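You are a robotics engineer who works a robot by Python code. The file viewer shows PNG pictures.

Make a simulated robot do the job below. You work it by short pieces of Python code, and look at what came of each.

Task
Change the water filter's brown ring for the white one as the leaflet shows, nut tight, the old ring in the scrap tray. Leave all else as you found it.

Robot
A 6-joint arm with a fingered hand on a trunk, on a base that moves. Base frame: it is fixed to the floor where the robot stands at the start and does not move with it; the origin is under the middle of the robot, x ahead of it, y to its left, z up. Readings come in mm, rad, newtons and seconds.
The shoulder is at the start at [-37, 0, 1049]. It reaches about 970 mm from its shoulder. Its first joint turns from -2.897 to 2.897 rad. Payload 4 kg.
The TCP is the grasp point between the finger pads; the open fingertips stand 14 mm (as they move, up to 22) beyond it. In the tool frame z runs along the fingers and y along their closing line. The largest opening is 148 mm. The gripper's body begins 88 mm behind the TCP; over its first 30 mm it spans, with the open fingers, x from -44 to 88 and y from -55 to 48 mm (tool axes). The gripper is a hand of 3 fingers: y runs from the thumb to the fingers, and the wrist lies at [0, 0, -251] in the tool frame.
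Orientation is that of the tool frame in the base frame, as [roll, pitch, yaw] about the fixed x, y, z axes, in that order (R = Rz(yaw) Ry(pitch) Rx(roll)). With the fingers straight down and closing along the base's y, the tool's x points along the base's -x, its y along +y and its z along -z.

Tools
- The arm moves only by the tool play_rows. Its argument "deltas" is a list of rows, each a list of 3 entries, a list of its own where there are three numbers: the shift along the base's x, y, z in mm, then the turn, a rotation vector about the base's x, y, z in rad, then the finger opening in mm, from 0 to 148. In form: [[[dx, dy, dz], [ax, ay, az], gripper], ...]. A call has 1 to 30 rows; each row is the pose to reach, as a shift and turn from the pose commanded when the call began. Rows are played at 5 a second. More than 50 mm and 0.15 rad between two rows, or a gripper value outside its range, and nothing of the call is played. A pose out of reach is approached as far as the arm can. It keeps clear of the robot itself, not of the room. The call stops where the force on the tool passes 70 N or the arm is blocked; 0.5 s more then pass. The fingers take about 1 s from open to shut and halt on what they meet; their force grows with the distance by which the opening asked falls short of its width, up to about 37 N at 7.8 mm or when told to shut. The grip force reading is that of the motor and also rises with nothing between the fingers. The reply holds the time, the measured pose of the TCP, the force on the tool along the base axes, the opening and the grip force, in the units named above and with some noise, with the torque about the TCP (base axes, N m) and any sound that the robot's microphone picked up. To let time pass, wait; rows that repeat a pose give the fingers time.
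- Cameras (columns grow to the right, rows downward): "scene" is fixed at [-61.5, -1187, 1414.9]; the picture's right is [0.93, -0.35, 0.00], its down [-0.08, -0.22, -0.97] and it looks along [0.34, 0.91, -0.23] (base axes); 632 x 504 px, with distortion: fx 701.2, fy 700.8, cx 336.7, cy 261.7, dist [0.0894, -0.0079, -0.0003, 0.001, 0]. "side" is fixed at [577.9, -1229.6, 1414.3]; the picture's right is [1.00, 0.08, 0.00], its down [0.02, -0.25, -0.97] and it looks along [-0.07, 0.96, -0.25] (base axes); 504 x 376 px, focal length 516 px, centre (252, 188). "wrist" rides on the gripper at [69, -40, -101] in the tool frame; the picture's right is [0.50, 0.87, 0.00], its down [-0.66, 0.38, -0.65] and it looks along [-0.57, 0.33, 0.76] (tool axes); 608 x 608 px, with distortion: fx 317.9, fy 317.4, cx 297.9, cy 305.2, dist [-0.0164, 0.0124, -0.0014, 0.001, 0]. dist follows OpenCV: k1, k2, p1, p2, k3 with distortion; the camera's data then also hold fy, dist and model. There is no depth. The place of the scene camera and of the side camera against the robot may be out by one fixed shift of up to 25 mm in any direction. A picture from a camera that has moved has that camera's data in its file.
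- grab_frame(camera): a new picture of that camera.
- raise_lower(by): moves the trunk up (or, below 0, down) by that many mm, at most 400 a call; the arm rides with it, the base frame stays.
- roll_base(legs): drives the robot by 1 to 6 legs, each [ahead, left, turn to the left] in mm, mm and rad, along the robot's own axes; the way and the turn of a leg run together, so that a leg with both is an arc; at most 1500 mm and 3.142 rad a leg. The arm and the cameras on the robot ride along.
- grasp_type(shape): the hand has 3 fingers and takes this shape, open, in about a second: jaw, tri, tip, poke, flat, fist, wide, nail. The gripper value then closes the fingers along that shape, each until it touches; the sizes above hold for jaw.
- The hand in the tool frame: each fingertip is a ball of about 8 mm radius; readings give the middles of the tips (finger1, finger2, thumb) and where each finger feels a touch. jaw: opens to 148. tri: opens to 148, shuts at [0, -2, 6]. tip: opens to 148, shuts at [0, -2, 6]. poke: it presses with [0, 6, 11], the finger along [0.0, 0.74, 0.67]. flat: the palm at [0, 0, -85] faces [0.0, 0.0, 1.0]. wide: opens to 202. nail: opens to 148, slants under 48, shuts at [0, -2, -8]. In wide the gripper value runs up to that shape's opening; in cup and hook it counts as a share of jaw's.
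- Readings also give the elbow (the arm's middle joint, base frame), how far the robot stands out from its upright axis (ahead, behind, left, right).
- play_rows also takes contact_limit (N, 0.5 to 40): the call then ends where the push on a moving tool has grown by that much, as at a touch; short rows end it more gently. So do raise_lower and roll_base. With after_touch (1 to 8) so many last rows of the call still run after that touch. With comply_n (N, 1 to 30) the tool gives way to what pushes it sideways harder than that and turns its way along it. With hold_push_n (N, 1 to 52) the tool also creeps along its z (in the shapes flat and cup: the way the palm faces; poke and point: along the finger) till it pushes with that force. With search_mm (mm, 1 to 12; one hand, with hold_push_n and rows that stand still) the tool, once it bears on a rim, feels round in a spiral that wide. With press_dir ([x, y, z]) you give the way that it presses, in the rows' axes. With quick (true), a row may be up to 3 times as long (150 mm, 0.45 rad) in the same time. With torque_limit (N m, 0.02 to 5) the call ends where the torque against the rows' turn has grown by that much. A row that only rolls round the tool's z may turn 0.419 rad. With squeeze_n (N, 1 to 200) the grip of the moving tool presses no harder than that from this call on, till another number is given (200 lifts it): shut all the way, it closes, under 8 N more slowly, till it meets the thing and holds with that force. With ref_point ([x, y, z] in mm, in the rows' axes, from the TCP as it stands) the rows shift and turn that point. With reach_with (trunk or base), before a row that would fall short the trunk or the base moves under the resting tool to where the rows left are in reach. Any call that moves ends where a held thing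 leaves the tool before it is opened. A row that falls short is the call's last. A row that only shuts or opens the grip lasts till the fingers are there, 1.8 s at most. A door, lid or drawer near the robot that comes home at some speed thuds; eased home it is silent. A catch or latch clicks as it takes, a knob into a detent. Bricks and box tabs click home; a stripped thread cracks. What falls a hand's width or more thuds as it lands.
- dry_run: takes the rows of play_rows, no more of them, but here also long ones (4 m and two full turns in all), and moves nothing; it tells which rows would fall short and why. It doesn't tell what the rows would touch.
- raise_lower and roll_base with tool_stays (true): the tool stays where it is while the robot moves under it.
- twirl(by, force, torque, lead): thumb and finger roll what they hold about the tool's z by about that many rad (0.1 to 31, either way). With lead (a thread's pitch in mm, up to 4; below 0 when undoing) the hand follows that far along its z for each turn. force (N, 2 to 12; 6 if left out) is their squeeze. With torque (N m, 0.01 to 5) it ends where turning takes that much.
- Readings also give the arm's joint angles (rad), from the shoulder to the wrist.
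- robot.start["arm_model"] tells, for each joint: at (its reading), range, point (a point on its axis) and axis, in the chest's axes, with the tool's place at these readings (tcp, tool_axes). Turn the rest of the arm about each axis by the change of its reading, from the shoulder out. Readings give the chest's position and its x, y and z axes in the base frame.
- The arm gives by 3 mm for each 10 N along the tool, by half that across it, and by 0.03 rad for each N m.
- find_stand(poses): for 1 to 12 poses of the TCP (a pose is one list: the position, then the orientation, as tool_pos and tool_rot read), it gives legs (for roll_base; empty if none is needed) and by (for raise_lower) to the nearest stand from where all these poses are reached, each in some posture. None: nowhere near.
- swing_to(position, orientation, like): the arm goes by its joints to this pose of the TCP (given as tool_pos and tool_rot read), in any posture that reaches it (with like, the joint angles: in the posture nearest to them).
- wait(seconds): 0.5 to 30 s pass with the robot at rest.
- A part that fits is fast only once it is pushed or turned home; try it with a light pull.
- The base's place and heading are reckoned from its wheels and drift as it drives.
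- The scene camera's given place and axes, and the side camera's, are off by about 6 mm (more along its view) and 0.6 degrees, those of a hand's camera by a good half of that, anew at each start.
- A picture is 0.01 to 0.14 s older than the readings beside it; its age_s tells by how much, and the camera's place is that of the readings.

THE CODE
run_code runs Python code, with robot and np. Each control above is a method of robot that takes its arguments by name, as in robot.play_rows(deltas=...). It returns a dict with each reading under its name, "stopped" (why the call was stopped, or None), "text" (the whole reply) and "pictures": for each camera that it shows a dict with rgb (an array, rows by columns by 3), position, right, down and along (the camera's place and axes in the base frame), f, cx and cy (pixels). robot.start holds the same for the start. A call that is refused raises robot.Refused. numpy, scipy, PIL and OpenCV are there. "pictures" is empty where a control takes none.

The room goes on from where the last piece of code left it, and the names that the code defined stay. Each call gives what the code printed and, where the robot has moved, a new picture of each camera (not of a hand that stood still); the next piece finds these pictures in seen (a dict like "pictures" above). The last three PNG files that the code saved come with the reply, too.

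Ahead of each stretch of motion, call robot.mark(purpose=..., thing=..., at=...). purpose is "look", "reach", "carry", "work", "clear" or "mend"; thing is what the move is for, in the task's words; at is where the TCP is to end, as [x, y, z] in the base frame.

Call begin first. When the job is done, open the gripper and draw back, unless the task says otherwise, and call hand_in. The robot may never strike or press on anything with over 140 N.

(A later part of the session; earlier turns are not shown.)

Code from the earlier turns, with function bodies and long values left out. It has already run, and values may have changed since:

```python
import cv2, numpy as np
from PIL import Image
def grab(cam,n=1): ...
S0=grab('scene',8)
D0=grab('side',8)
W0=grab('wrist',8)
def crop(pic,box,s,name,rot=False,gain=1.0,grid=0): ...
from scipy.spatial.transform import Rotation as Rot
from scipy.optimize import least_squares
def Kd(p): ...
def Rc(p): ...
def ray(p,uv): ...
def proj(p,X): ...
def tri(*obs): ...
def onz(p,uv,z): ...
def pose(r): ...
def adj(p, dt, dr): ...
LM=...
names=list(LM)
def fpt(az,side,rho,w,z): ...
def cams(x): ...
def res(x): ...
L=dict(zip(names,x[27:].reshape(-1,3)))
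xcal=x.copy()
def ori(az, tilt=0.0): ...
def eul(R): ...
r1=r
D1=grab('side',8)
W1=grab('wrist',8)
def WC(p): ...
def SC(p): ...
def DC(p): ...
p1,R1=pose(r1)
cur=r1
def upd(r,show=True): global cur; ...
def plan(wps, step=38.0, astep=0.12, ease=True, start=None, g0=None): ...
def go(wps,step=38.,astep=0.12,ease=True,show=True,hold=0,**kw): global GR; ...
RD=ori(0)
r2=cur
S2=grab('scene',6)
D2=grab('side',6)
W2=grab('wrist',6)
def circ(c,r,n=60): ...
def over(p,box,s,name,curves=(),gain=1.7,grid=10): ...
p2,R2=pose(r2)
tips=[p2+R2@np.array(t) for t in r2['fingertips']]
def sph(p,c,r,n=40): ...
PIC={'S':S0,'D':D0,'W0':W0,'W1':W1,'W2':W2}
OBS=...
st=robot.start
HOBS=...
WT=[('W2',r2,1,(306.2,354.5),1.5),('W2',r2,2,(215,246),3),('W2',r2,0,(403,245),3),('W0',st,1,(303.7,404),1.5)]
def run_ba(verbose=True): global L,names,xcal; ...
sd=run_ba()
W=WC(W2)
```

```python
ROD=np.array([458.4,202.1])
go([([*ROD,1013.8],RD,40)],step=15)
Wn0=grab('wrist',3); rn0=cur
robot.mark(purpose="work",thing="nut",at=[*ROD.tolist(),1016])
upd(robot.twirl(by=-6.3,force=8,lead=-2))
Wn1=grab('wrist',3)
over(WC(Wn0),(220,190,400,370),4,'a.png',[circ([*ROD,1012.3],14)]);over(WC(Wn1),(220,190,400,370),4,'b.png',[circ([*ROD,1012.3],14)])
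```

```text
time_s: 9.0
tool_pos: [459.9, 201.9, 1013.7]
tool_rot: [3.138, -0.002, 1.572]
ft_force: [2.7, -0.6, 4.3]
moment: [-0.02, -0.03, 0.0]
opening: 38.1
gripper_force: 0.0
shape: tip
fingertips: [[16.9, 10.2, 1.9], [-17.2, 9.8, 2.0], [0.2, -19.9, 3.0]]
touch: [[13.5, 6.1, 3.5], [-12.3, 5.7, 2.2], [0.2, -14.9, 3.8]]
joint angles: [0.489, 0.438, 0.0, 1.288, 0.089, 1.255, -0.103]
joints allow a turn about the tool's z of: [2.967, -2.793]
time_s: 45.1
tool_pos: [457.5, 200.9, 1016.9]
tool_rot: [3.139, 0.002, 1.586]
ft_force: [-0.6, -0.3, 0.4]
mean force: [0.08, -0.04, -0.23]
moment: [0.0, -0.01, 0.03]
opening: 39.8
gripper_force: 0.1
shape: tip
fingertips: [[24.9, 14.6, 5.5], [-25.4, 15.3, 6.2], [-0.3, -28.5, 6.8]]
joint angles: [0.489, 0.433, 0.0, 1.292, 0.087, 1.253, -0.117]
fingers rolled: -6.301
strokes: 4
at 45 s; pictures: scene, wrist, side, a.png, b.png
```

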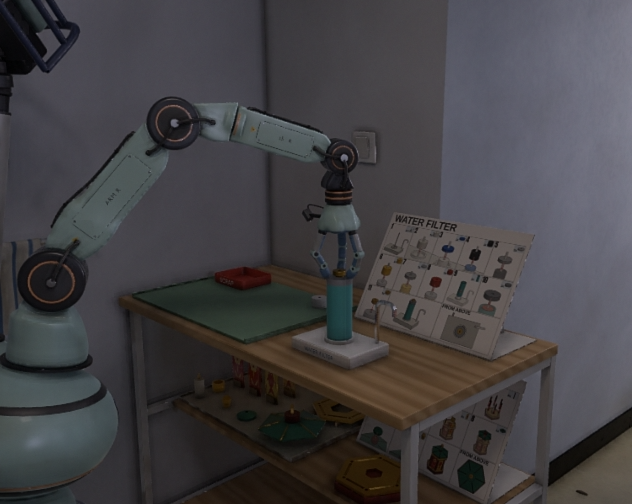

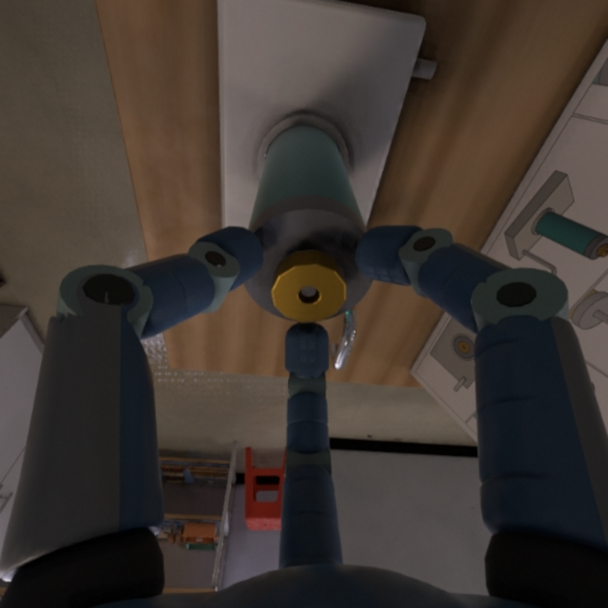

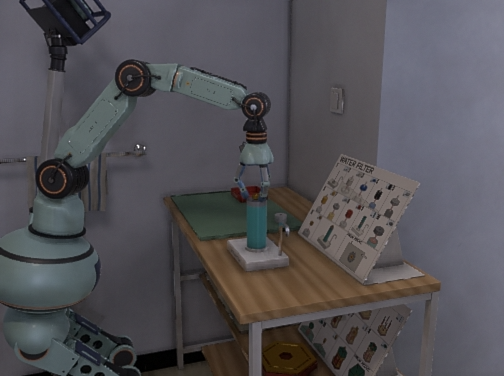

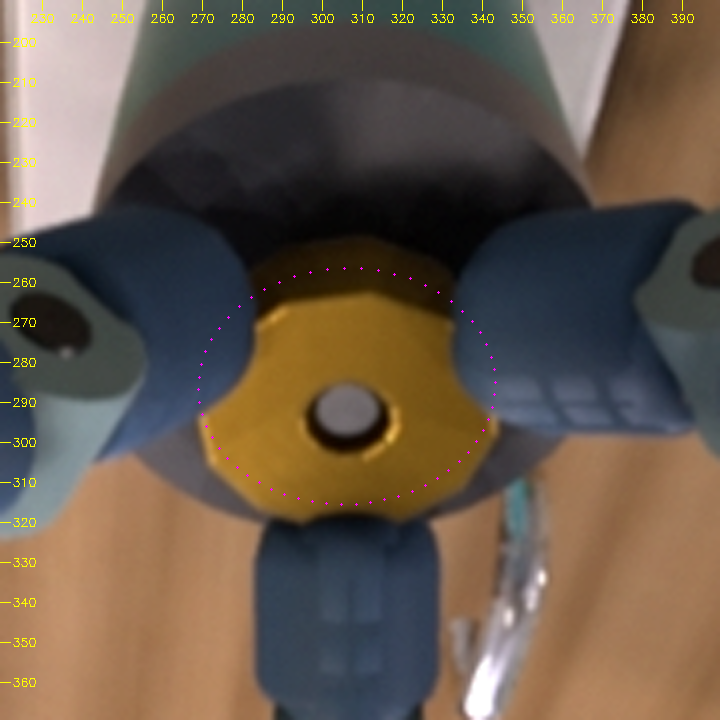

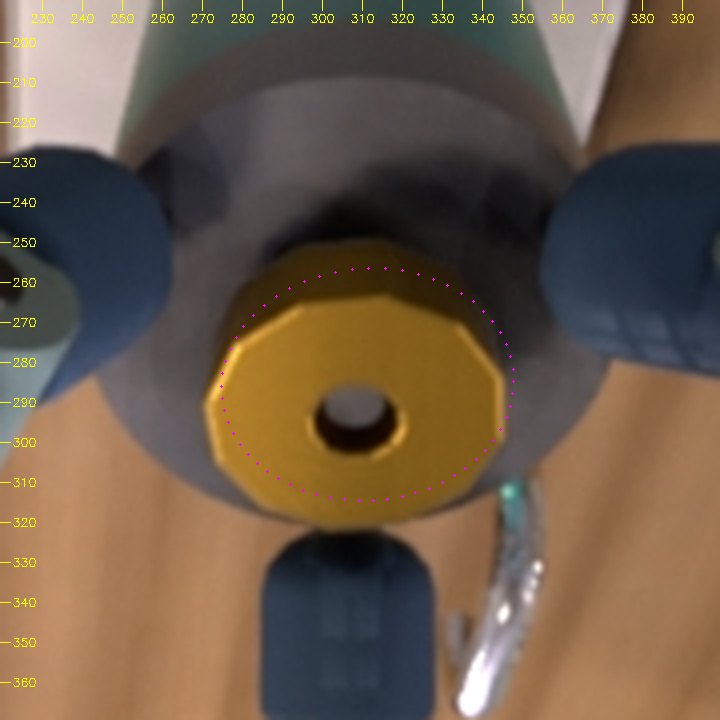

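```python
def onaxis(p,uv,xy):
    o,v=ray(p,uv); t=np.dot(np.array(xy)-o[:2],v[:2])/np.dot(v[:2],v[:2]); return o+v*t
print(onaxis(WC(Wn0),(306.3,293),ROD),onaxis(WC(Wn1),(308.7,293.7),ROD))
print(tri((WC(Wn0),(306.3,293)),(WC(W2),(307.3,238.3))))
for a,b in ((Wn0,rn0),(Wn1,cur),(W2,r2)):
    p,R=pose(b); print(R.T@(a['position']-p),a['position'],p)
S3=grab('scene',6); D3=grab('side',6)
p,R=pose(cur); tips=[p+R@np.array(t) for t in cur['fingertips']]
over(SC(S3),(310,240,370,300),12,'b.png',[tips,circ([*ROD,1015.3],14.,20),circ([*ROD,997],28.2,20)])
over(DC(D3),(235,170,280,215),16,'c.png',[tips,circ([*ROD,1015.3],14.,20),circ([*ROD,997],28.2,20)])
print(cur['text'])
```

```text
[ 458.38  202.09 1015.15] [ 457.47  201.47 1015.87]
(array([ 456.24,  205.43, 1020.17]), [array([-0.03,  0.  ]), array([ 0.  , -0.02])])
[  68.25  -39.05 -101.6 ] [ 420.4  269.9 1115.3] [ 459.9  201.9 1013.7]
[  68.81  -39.3  -100.04] [ 416.9  269.3 1116.7] [ 457.5  200.9 1016.9]
[ 69.47 -39.6  -99.72] [ 419.5  269.1 1155.3] [ 459.2  199.8 1055.5]
time_s: 45.1
tool_pos: [457.5, 200.9, 1016.9]
tool_rot: [3.139, 0.002, 1.586]
ft_force: [-0.6, -0.3, 0.4]
mean force: [0.08, -0.04, -0.23]
moment: [0.0, -0.01, 0.03]
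opening: 39.8
gripper_force: 0.1
shape: tip
fingertips: [[24.9, 14.6, 5.5], [-25.4, 15.3, 6.2], [-0.3, -28.5, 6.8]]
joint angles: [0.489, 0.433, 0.0, 1.292, 0.087, 1.253, -0.117]
elbow: [117.3, 231.9, 1338.9]
trunk travel left (down, up): [-200.0, 117.0]
robot x, y, heading: [-87.9, 241.0, 0.409]
stands out: [547.0, 309.0, 367.0, 322.0]
chest position: [-150.2, 215.4, 1053.4]
chest axes: [[0.9037, 0.3891, -0.1789], [-0.3955, 0.9185, 0.0], [0.1643, 0.0707, 0.9839]]
fingers rolled: -6.301
strokes: 4
at 45 s; pictures: b.png, c.png
```

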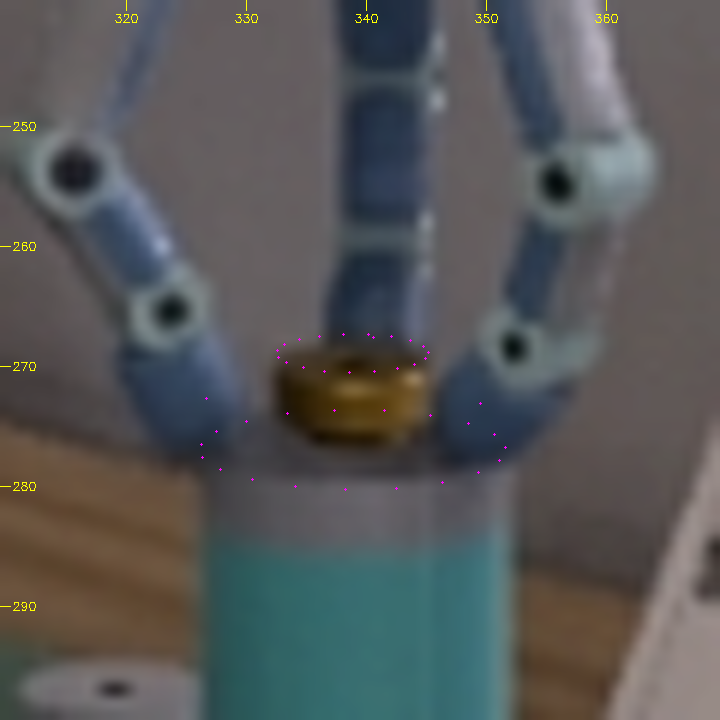

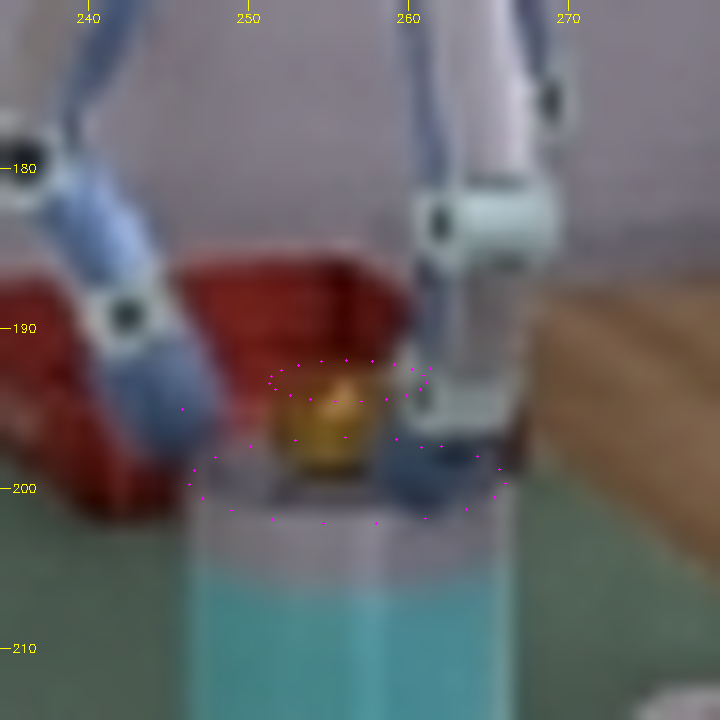

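```python
import time; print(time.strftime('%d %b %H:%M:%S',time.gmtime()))
def grab(cam,n=1):
    rs=[robot.grab_frame(camera=cam) for i in range(n)]
    ps=[r['pictures'][cam] for r in rs]
    p=dict(ps[-1]); p['rgb']=np.clip(np.mean([q['rgb'].astype(float) for q in ps],0),0,255).astype(np.uint8)
    for k in('position','right','down','along'): p[k]=np.mean([q[k] for q in ps],0)
    p['all']=np.array([q['position'] for q in ps]); p['rs']=[{k:v for k,v in r.items() if k!='pictures'} for r in rs]
    return p
w=grab('wrist',6); print(w['all']); print(w['rs'][0])
robot.mark(purpose="work",thing="nut",at=[*ROD.tolist(),1024])
upd(robot.twirl(by=-31,force=8,lead=-1.5))
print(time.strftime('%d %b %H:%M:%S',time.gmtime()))
Wn2=grab('wrist',4)
over(WC(Wn2),(220,190,400,370),4,'a.png',[circ([*ROD,1012.3],14)])
```

```text
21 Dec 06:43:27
[[ 416.9  269.3 1116.7]
 [ 416.9  269.3 1116.7]
 [ 416.9  269.3 1116.7]
 [ 416.9  269.3 1116.7]
 [ 416.9  269.3 1116.7]
 [ 416.9  269.3 1116.7]]
{'stopped': None, 'text': 'taken', 'taken': ''}
time_s: 107.9
tool_pos: [458.1, 201.8, 1018.9]
tool_rot: [3.136, 0.0, -2.256]
ft_force: [-0.8, -0.2, 0.3]
mean force: [-0.01, 0.01, -0.23]
moment: [-0.02, 0.0, 0.01]
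opening: 32.8
gripper_force: 0.1
shape: tip
fingertips: [[20.9, 13.2, 5.8], [-21.5, 11.4, 5.7], [-0.3, -24.3, 6.4]]
joint angles: [0.492, 0.44, 0.0, 1.272, 0.091, 1.276, -2.56]
fingers rolled: -15.01
strokes: 6
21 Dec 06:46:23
at 108 s; pictures: scene, wrist, side, a.png
```

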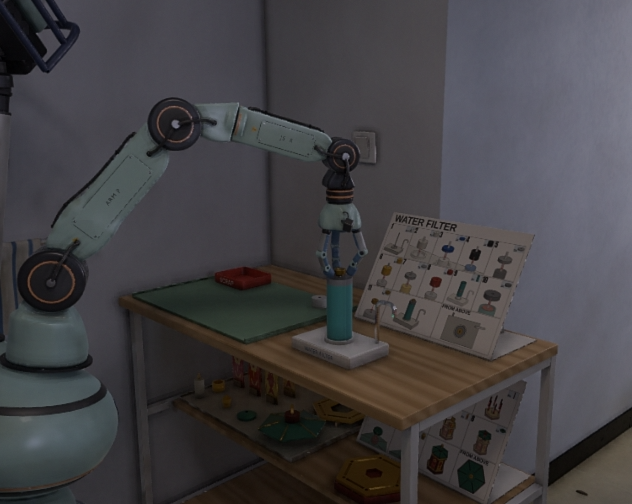

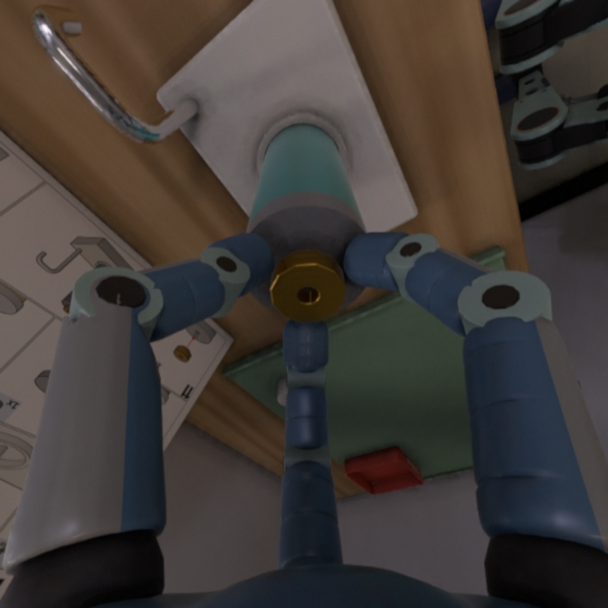

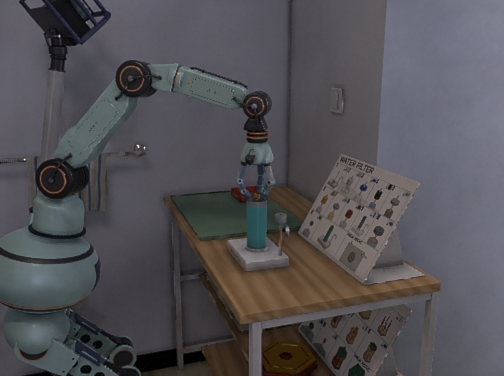

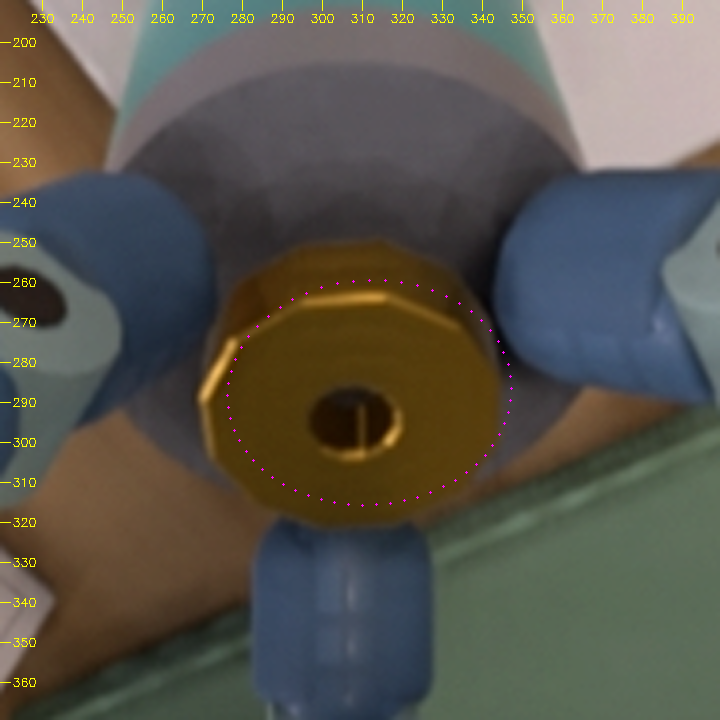

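```python
rn2=cur
upd(robot.twirl(by=-31,force=8,lead=-1.25))
Wn3=grab('wrist',3); rn3=cur
over(WC(Wn3),(220,190,400,370),4,'a.png',[circ([*ROD,1012.3],14)])
```

```text
time_s: 137.5
tool_pos: [458.3, 200.8, 1024.4]
tool_rot: [3.141, -0.007, -2.256]
ft_force: [-0.5, -0.2, -1.5]
moment: [0.02, 0.04, 0.02]
opening: 25.2
gripper_force: 5.6
shape: tip
fingertips: [[17.8, 10.6, 5.5], [-16.8, 9.6, 5.1], [0.0, -21.5, 6.1]]
touch: [[12.7, 5.0, 5.8], [-13.4, 5.7, 6.4], [-0.4, -15.1, 6.2]]
joint angles: [0.487, 0.436, 0.0, 1.264, 0.082, 1.288, -2.553]
fingers rolled: -6.283
strokes: 3
stopped: it has come off its thread and is still held
at 138 s; pictures: scene, wrist, side, a.png
```

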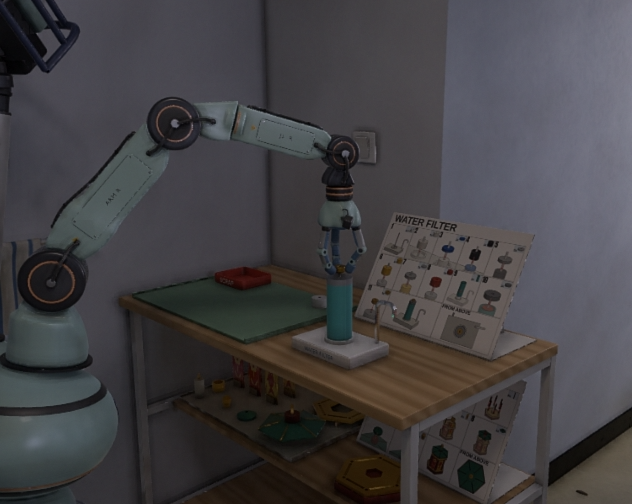

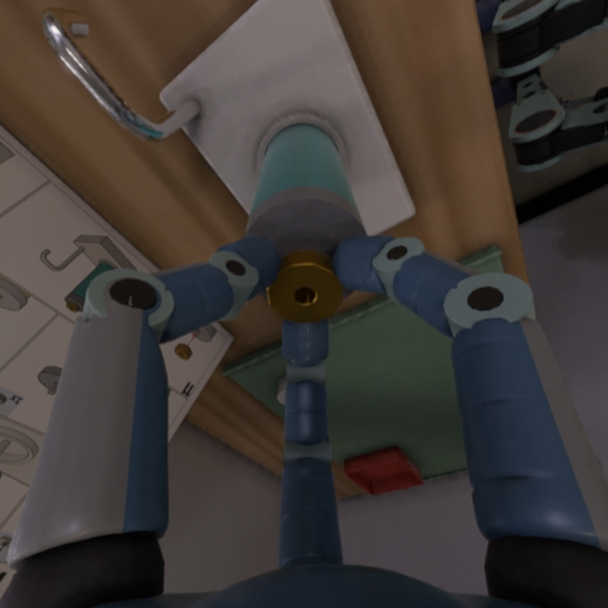

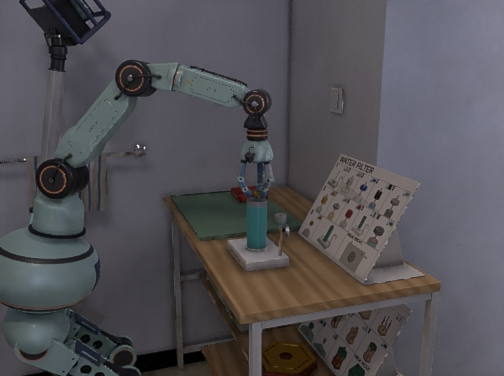

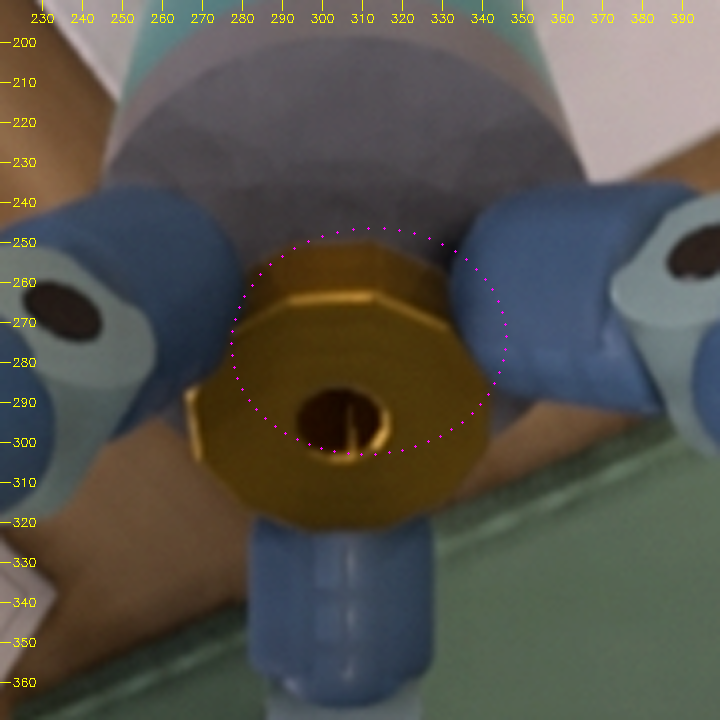

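```python
TU=np.array([0.919,0.394]);TV=np.array([-0.394,0.919]);T0=np.array([445.4,-145.6])
def T(u,v): return T0+u*TU+v*TV
def azof(xy): return float(np.degrees(np.arctan2(xy[1]-215,xy[0]+150)))
SP={'nut':T(200,590)}
p,R=pose(cur); GR=0.
xy=SP['nut']; Rn=ori(azof(xy))
Rm=Rot.from_rotvec(0.75*Rot.from_matrix(Rn@R.T).as_rotvec()).as_matrix()@R
robot.mark(purpose="carry",thing="nut",at=[*xy.tolist(),840])
go([(p+[0,0,14],R,0),(p+[0,4,30],R,0),([*(0.3*ROD+0.7*xy),1010],Rm,0),([*xy,900],Rn,0),([*xy,855],Rn,0)],squeeze_n=7)
Wa=grab('wrist',3)
```

```text
time_s: 143.2
tool_pos: [396.1, 478.7, 854.4]
tool_rot: [-3.138, 0.002, 2.02]
ft_force: [0.1, -0.6, -0.7]
moment: [0.01, 0.0, 0.0]
opening: 24.8
gripper_force: 5.2
shape: tip
fingertips: [[17.8, 10.6, 5.5], [-18.0, 9.5, 6.5], [0.0, -21.5, 6.1]]
touch: [[12.7, 5.0, 6.0], [-12.4, 5.6, 6.5], [-0.3, -15.1, 5.6]]
joint angles: [-0.045, 0.579, 0.0, 1.494, -0.01, 0.892, 0.007]
joints allow a turn about the tool's z of: [2.967, -2.967]
at 143 s; pictures: scene, wrist, side
```

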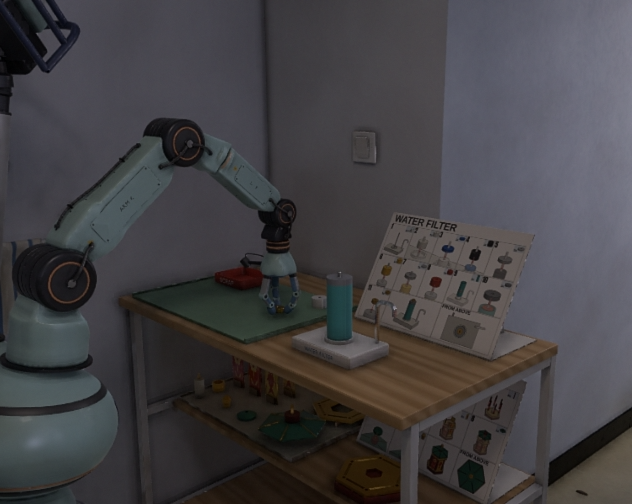

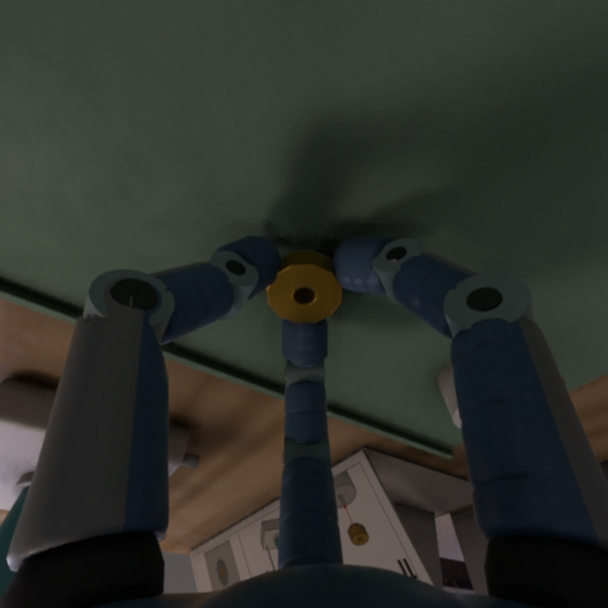

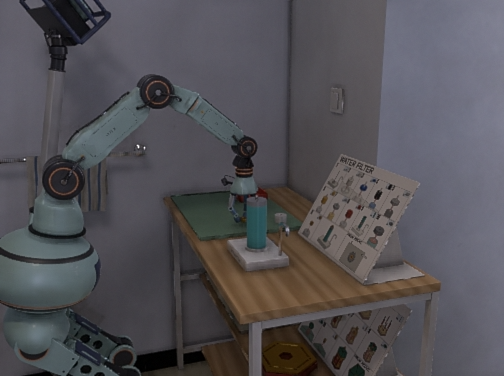

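```python
def lower(dz,step=3.,limit=2.,g=None,show=True,**kw):
    g=GR if g is None else g
    n=int(np.ceil(abs(dz)/step))
    return upd(robot.play_rows(deltas=[[[0,0,-dz*(i+1)/n],[0,0,0],g] for i in range(n)],contact_limit=limit,**kw),show)
lower(22,2.5,2.)
S4=grab('scene',6);D4=grab('side',6)
crop(S4,(250,255,370,330),8,'a.png',gain=1.8,grid=10);crop(D4,(220,180,295,235),12,'b.png',gain=1.7,grid=10)
```

```text
time_s: 144.9
tool_pos: [395.4, 478.2, 843.9]
tool_rot: [-3.139, 0.0, 2.02]
ft_force: [0.4, 0.3, 0.9]
moment: [0.06, 0.0, -0.02]
opening: 24.2
gripper_force: 6.0
shape: tip
fingertips: [[16.4, 8.7, 6.3], [-16.5, 10.3, 5.9], [0.0, -21.5, 6.1]]
touch: [[14.2, 6.4, 7.9], [-12.3, 6.1, 6.7], [-0.2, -15.0, 5.9]]
joint angles: [-0.044, 0.595, 0.0, 1.501, -0.009, 0.867, 0.005]
joints allow a turn about the tool's z of: [2.967, -2.967]
stopped in row 6: the force on the tool changed by as much as was asked; the commanded pose now lies on the row's line, as far along as the tool got
at 145 s; pictures: scene, wrist, side, a.png, b.png
```

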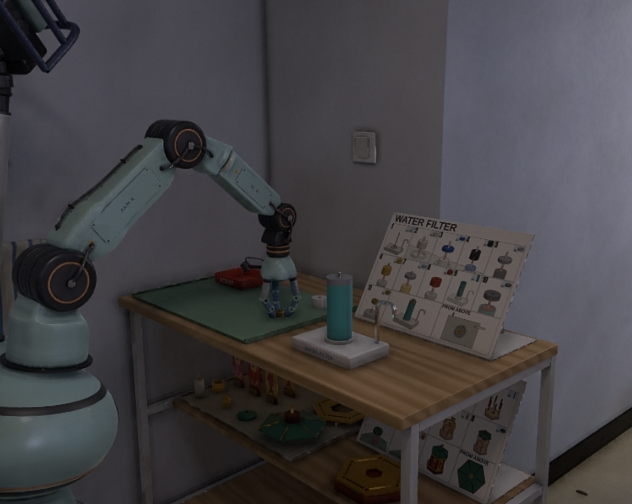

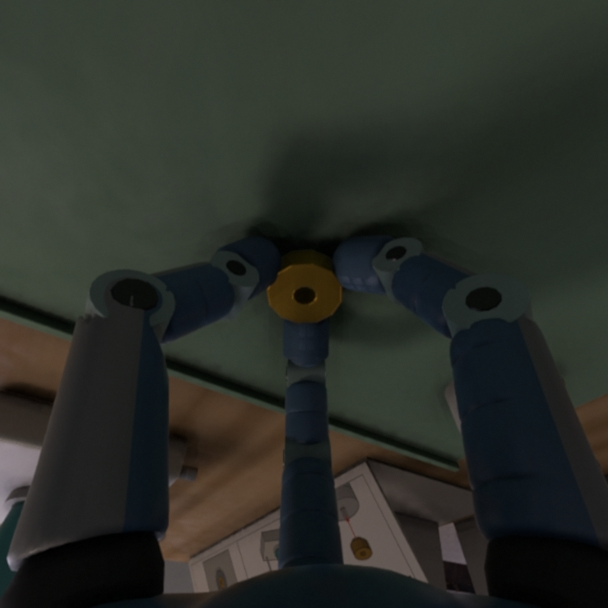

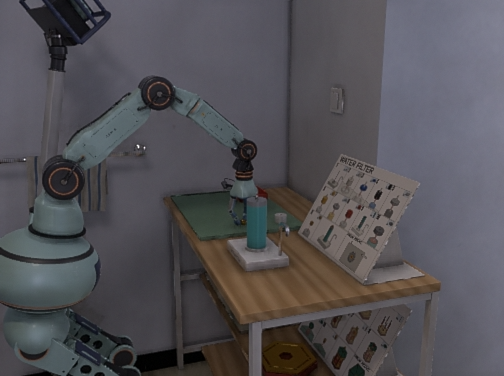

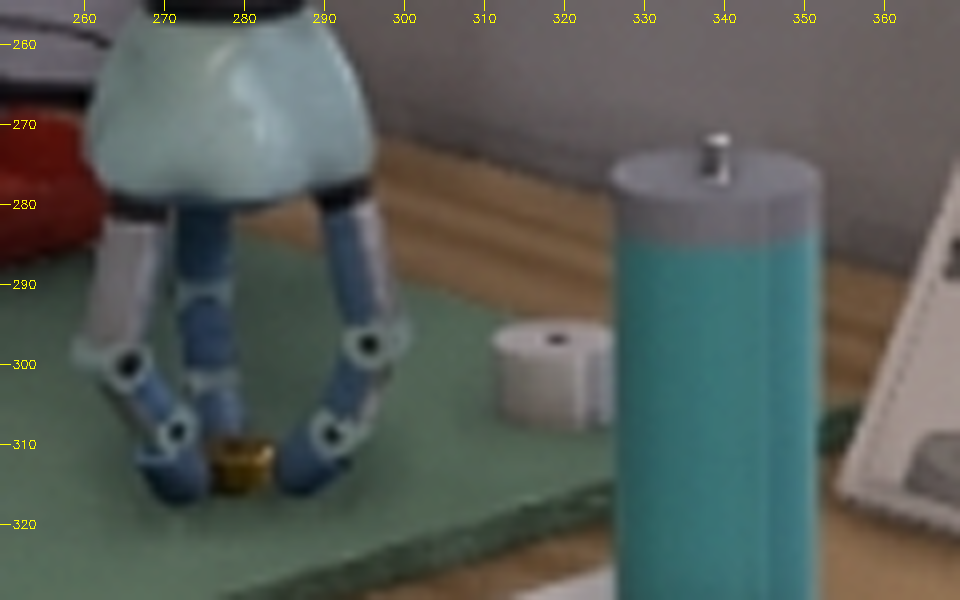

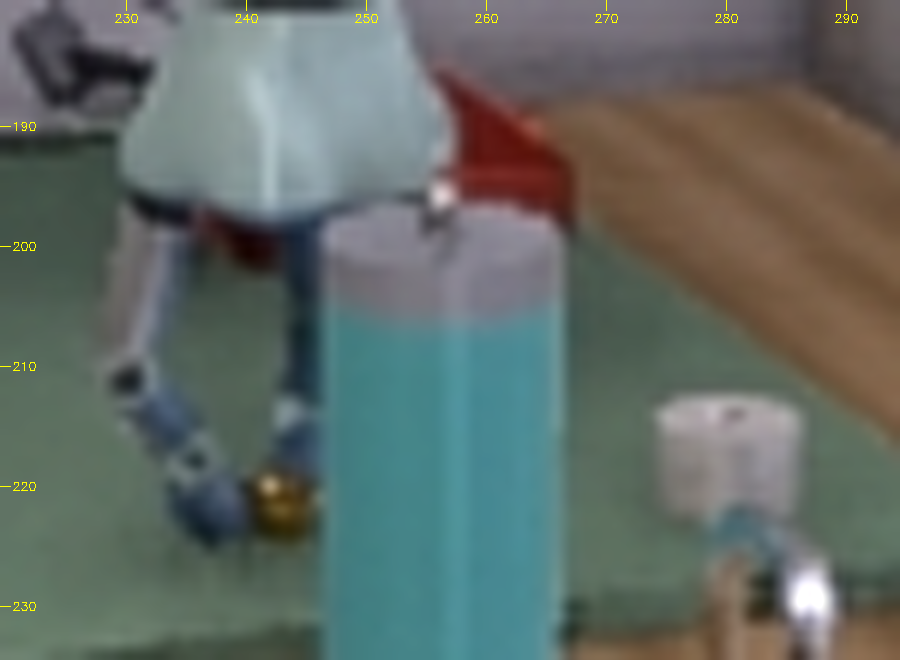

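```python
PUT={'nut':pose(cur)}
p,R=pose(cur)
robot.mark(purpose="clear",thing="nut",at=(p+[0,0,20]).tolist())
upd(robot.play_rows(deltas=[[[0,0,0.5],[0,0,0],34],[[0,0,1.5],[0,0,0],42]]),False); GR=42
Wnut=grab('wrist',2); rnut=cur
robot.mark(purpose="reach",thing="cap",at=[*ROD.tolist(),1001])
go([(p+[0,0,40],R,46),([*(p[:2]*0.85+ROD*0.15),990],R,60),([*(p[:2]*0.3+ROD*0.7),1065],ori(8),76),([*ROD,1045],RD,76),([*ROD,1001],RD,76)])
Wc0=grab('wrist',3); rc0=cur
over(WC(Wc0),(180,180,440,420),3.5,'a.png',[circ([*ROD,1001],28.2),circ([*ROD,1013],3.3,16)])
S5=grab('scene',4)
p,R=pose(cur); tips=[p+R@np.array(t) for t in cur['fingertips']]
over(SC(S5),(305,240,375,300),12,'b.png',[tips])
```

```text
time_s: 149.6
tool_pos: [458.8, 204.0, 1000.3]
tool_rot: [3.14, -0.002, 1.568]
ft_force: [-0.1, 0.3, 0.9]
moment: [0.02, -0.02, 0.03]
opening: 74.6
gripper_force: 0.0
shape: tip
fingertips: [[39.5, 22.3, 5.6], [-39.5, 23.6, 6.3], [-0.4, -45.1, 6.3]]
joint angles: [0.483, 0.447, 0.0, 1.314, 0.091, 1.22, -0.096]
joints allow a turn about the tool's z of: [2.967, -2.793]
at 150 s; pictures: scene, wrist, side, a.png, b.png
```

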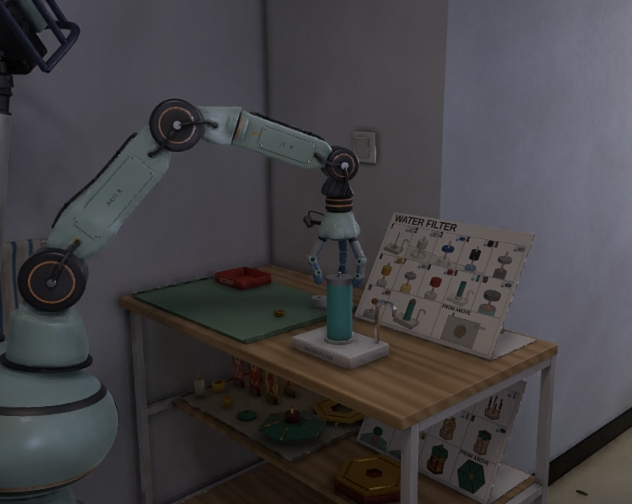

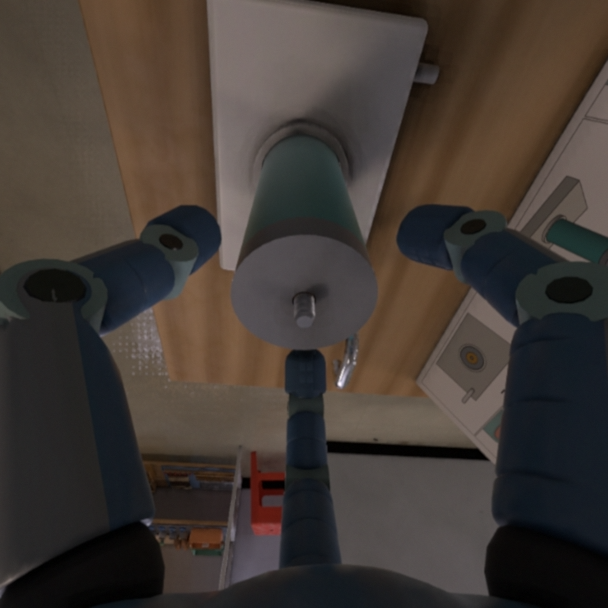

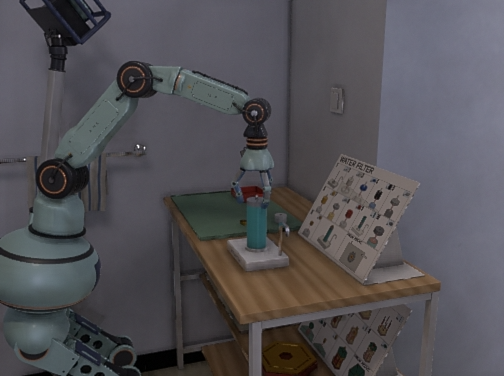

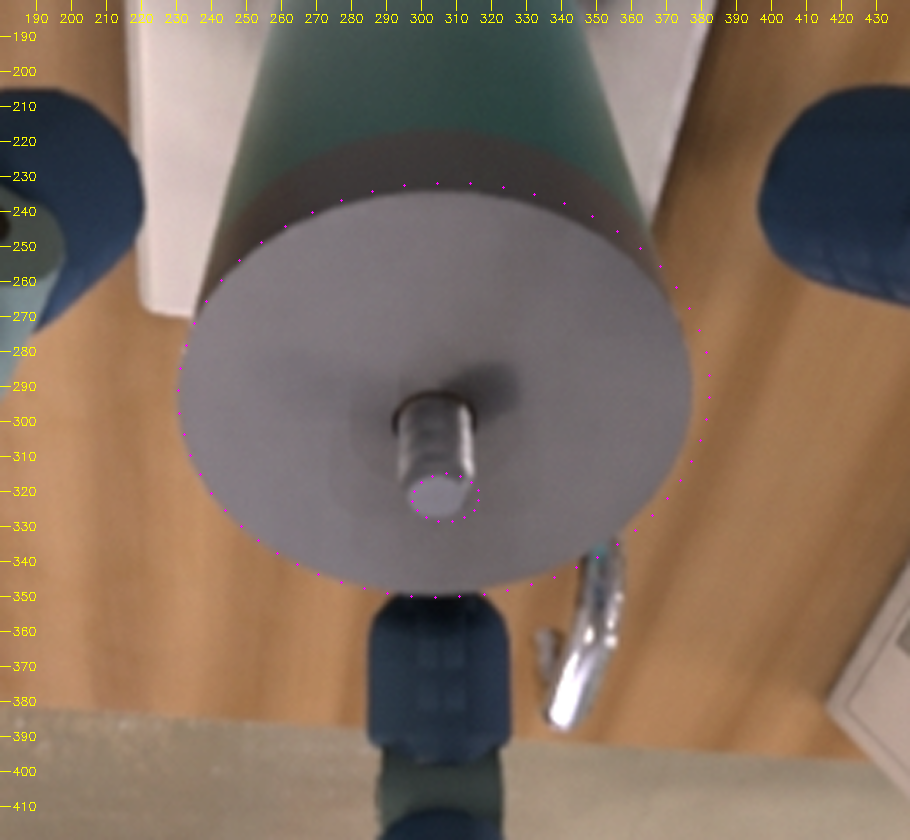

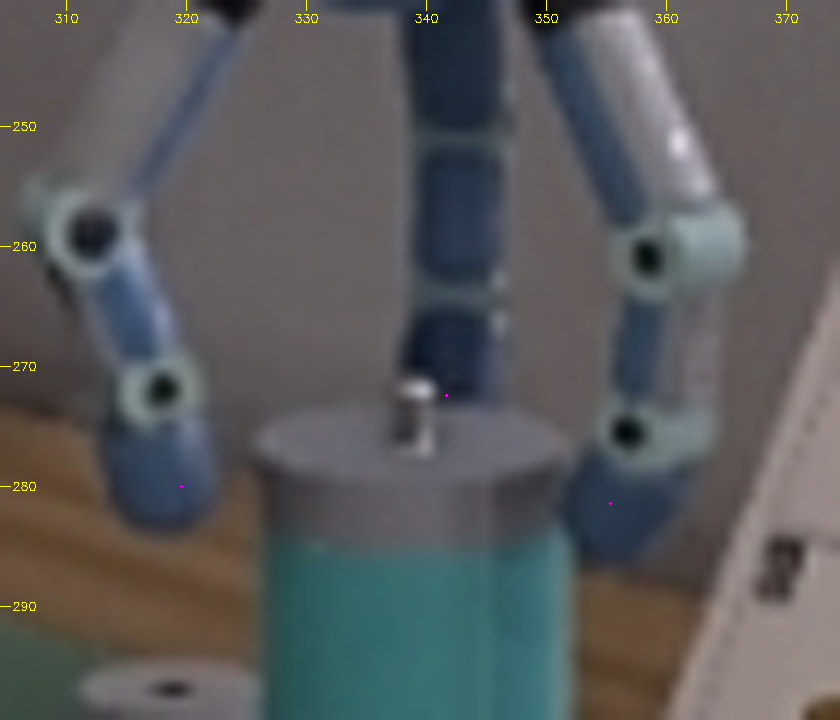

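```python
ROD=np.array([458.0,201.6])
def grip(shift=(0,0,0),sq=8,g=0.,show=True):
    global GR
    s=[float(v) for v in shift]; rows=[]
    if np.linalg.norm(s)>0.3: rows.append([s,[0,0,0],float(GR)])
    rows.append([s,[0,0,0],g]); GR=g
    return upd(robot.play_rows(deltas=rows,squeeze_n=sq),show)
p,R=pose(cur)
grip([*(ROD+[0.5,0]-p[:2]),0.7],8)
Wc1=grab('wrist',2); rc1=cur
over(WC(Wc1),(180,180,440,420),3.5,'a.png',[circ([*ROD,1001],27.5),circ([*ROD,1013],3.1,16)])
```

```text
time_s: 151.1
tool_pos: [457.7, 201.5, 999.8]
tool_rot: [3.14, -0.002, 1.568]
ft_force: [-0.9, 1.3, -0.5]
moment: [0.0, 0.03, -0.01]
opening: 50.5
gripper_force: 8.3
shape: tip
fingertips: [[28.9, 18.0, 5.5], [-30.1, 17.6, 5.7], [-0.2, -33.1, 5.8]]
touch: [[23.5, 14.1, 6.0], [-25.8, 14.0, 6.1], [-1.7, -27.7, 6.6]]
joint angles: [0.489, 0.445, 0.0, 1.316, 0.093, 1.22, -0.103]
joints allow a turn about the tool's z of: [2.967, -2.793]
at 151 s; pictures: scene, wrist, side, a.png
```

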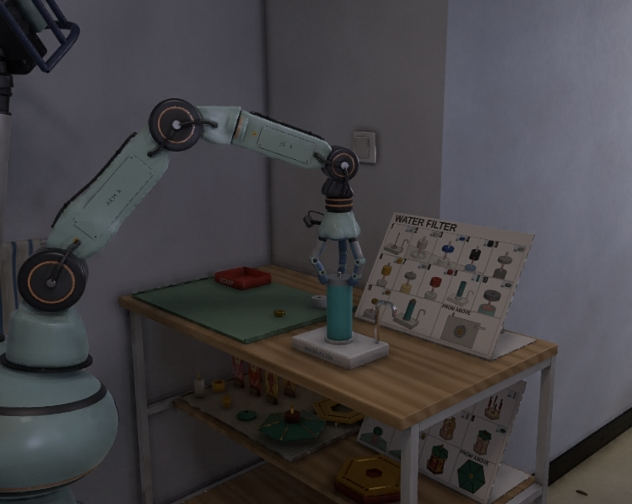

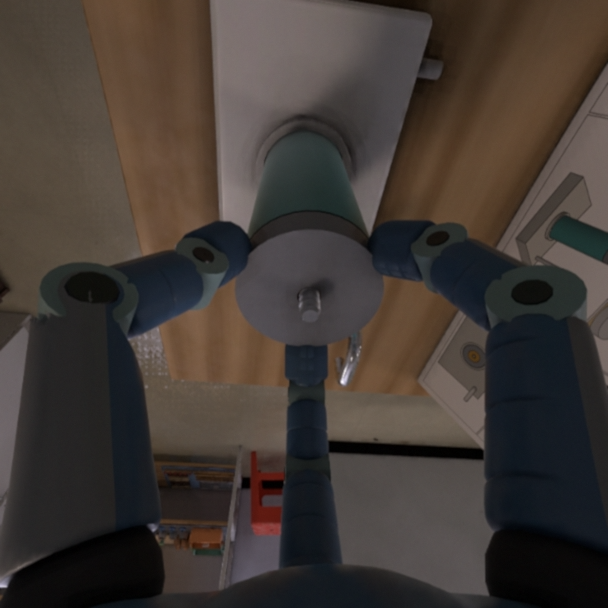

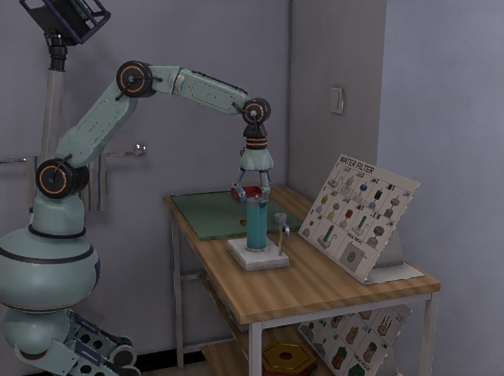

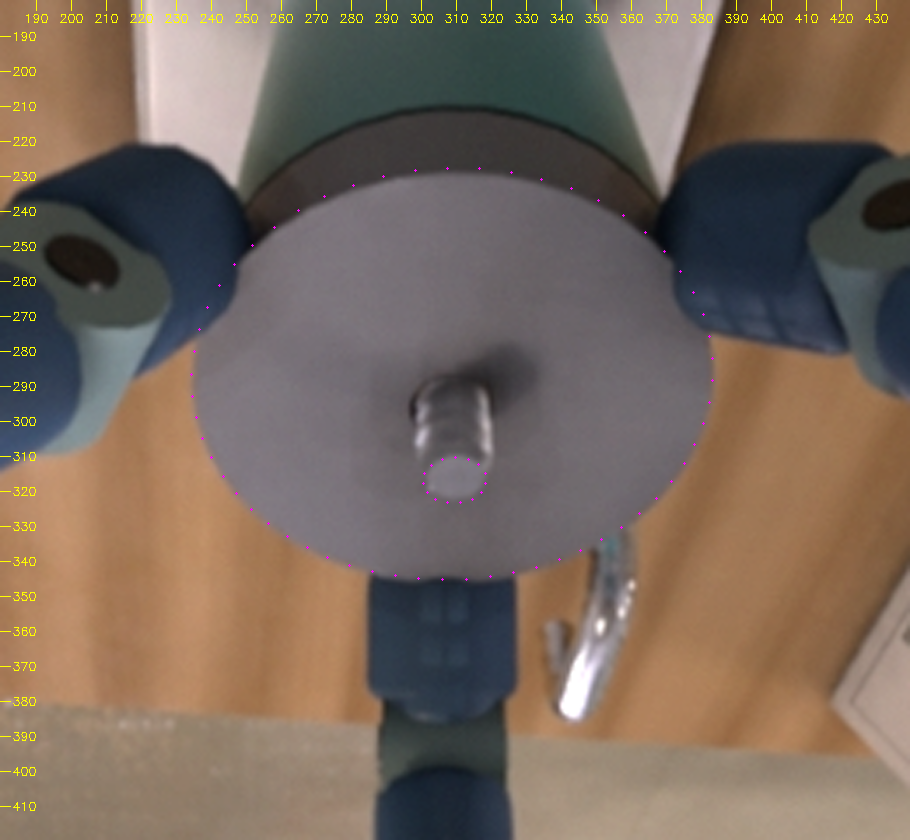

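```python
SP.update(cap=T(205,700),sleeve=T(95,900),red=T(95,755),yellow=T(95,665),black=T(95,575))
MAT=829.
def carry_out(name,zclear,zend,lift_step=38.,Rn=None,off=np.zeros(2)):
    p,R=pose(cur); xy=SP[name]+off; Rn=ori(azof(xy)) if Rn is None else Rn
    Rm=Rot.from_rotvec(0.7*Rot.from_matrix(Rn@R.T).as_rotvec()).as_matrix()@R
    zm=max(zend+70,0.5*(zclear+zend)+45)
    return go([([*p[:2],zclear-8],R,GR),([*(p[:2]*0.985+xy*0.015),zclear+12],R,GR),([*(0.3*p[:2]+0.7*xy),zm],Rm,GR),([*xy,zend+35],Rn,GR),([*xy,zend],Rn,GR)],step=lift_step)
robot.mark(purpose="carry",thing="cap",at=[*SP['cap'].tolist(),844])
carry_out('cap',1035,851)
lower(12,2.5,2.)
```

```text
time_s: 154.8
tool_pos: [359.0, 575.8, 850.4]
tool_rot: [-3.141, -0.002, 2.189]
ft_force: [-0.1, 0.0, -0.3]
moment: [-0.01, -0.04, 0.0]
opening: 50.7
gripper_force: 7.9
shape: tip
fingertips: [[28.9, 18.0, 5.5], [-29.6, 16.2, 6.1], [-0.2, -33.1, 5.8]]
touch: [[24.2, 14.5, 5.4], [-25.5, 14.6, 6.3], [-1.9, -27.8, 6.1]]
joint angles: [-0.225, 0.632, 0.0, 1.41, -0.047, 0.925, 0.037]
joints allow a turn about the tool's z of: [2.967, -2.967]
time_s: 156.3
tool_pos: [358.6, 576.6, 843.9]
tool_rot: [-3.141, -0.002, 2.189]
ft_force: [0.0, 0.6, 0.7]
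moment: [-0.04, -0.01, 0.02]
opening: 50.7
gripper_force: 7.8
shape: tip
fingertips: [[28.7, 17.2, 6.9], [-29.6, 16.2, 6.1], [-0.2, -33.1, 5.8]]
touch: [[24.2, 13.3, 6.1], [-25.8, 13.8, 5.9], [-1.2, -28.2, 6.1]]
joint angles: [-0.225, 0.642, 0.0, 1.412, -0.047, 0.911, 0.037]
joints allow a turn about the tool's z of: [2.967, -2.967]
stopped in row 5: the force on the tool changed by as much as was asked; the commanded pose now lies on the row's line, as far along as the tool got
at 156 s; pictures: scene, wrist, side
```

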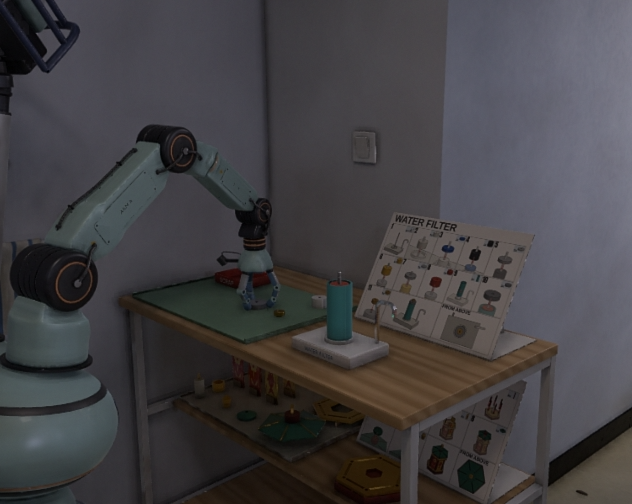

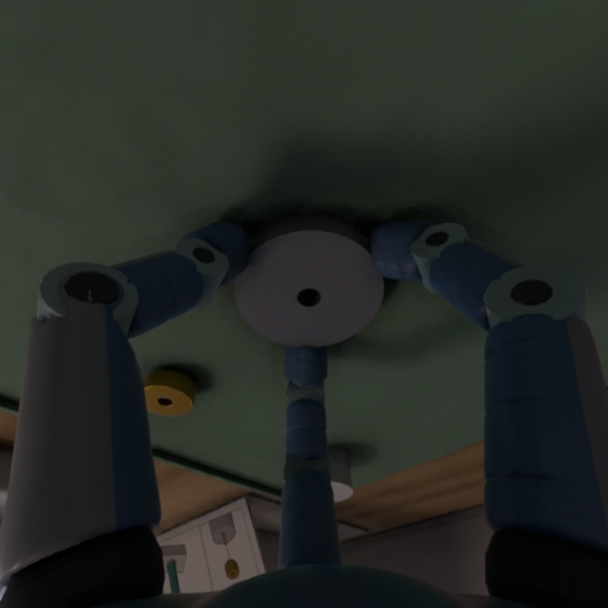

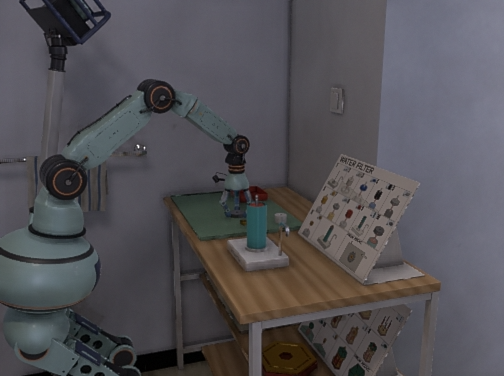

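```python
def release(name,g,up=1.0):
    global GR
    p,R=pose(cur); PUT[name]=(p,R)
    robot.mark(purpose="clear",thing=name,at=(p+[0,0,30]).tolist())
    o=cur['opening']
    upd(robot.play_rows(deltas=[[[0,0,up*0.4],[0,0,0],(o+4+g)/2],[[0,0,up],[0,0,0],g]]),False); GR=g
    SHOT[name]=(grab('wrist',2),cur)
SHOT={'nut':(Wnut,rnut)}
def to_rod(z,g,name,R1=None,xy=None,zup=45):
    p,R=pose(cur); R1=RD if R1 is None else R1; xy=ROD if xy is None else xy
    robot.mark(purpose="reach",thing=name,at=[*xy.tolist(),z])
    rv=Rot.from_matrix(R1@R.T).as_rotvec(); Rf=lambda f:Rot.from_rotvec(f*rv).as_matrix()@R
    return go([(p+[0,0,zup],R,GR),([*(p[:2]*0.8+xy*0.2),max(985,p[2]+zup+30)],Rf(.2),(GR+g)/2),([*(p[:2]*0.25+xy*0.75),1058],Rf(.8),g),([*xy,1035],R1,g),([*xy,z],R1,g)])
release('cap',68)
to_rod(974,76,'sleeve')
Ws0=grab('wrist',3); rs0=cur
over(WC(Ws0),(180,200,440,440),3.5,'a.png',[circ([*ROD,987],27.5),circ([*ROD,1013],3.1,16)])
```

```text
time_s: 161.5
tool_pos: [459.7, 202.9, 975.7]
tool_rot: [3.139, 0.0, 1.575]
ft_force: [0.0, -0.1, 0.5]
moment: [-0.01, 0.0, -0.02]
opening: 75.7
gripper_force: 0.1
shape: tip
fingertips: [[39.0, 23.0, 5.3], [-39.7, 23.0, 5.9], [0.0, -45.5, 5.5]]
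joint angles: [0.48, 0.469, 0.0, 1.349, 0.089, 1.162, -0.106]
joints allow a turn about the tool's z of: [2.967, -2.793]
at 161 s; pictures: scene, wrist, side, a.png
```

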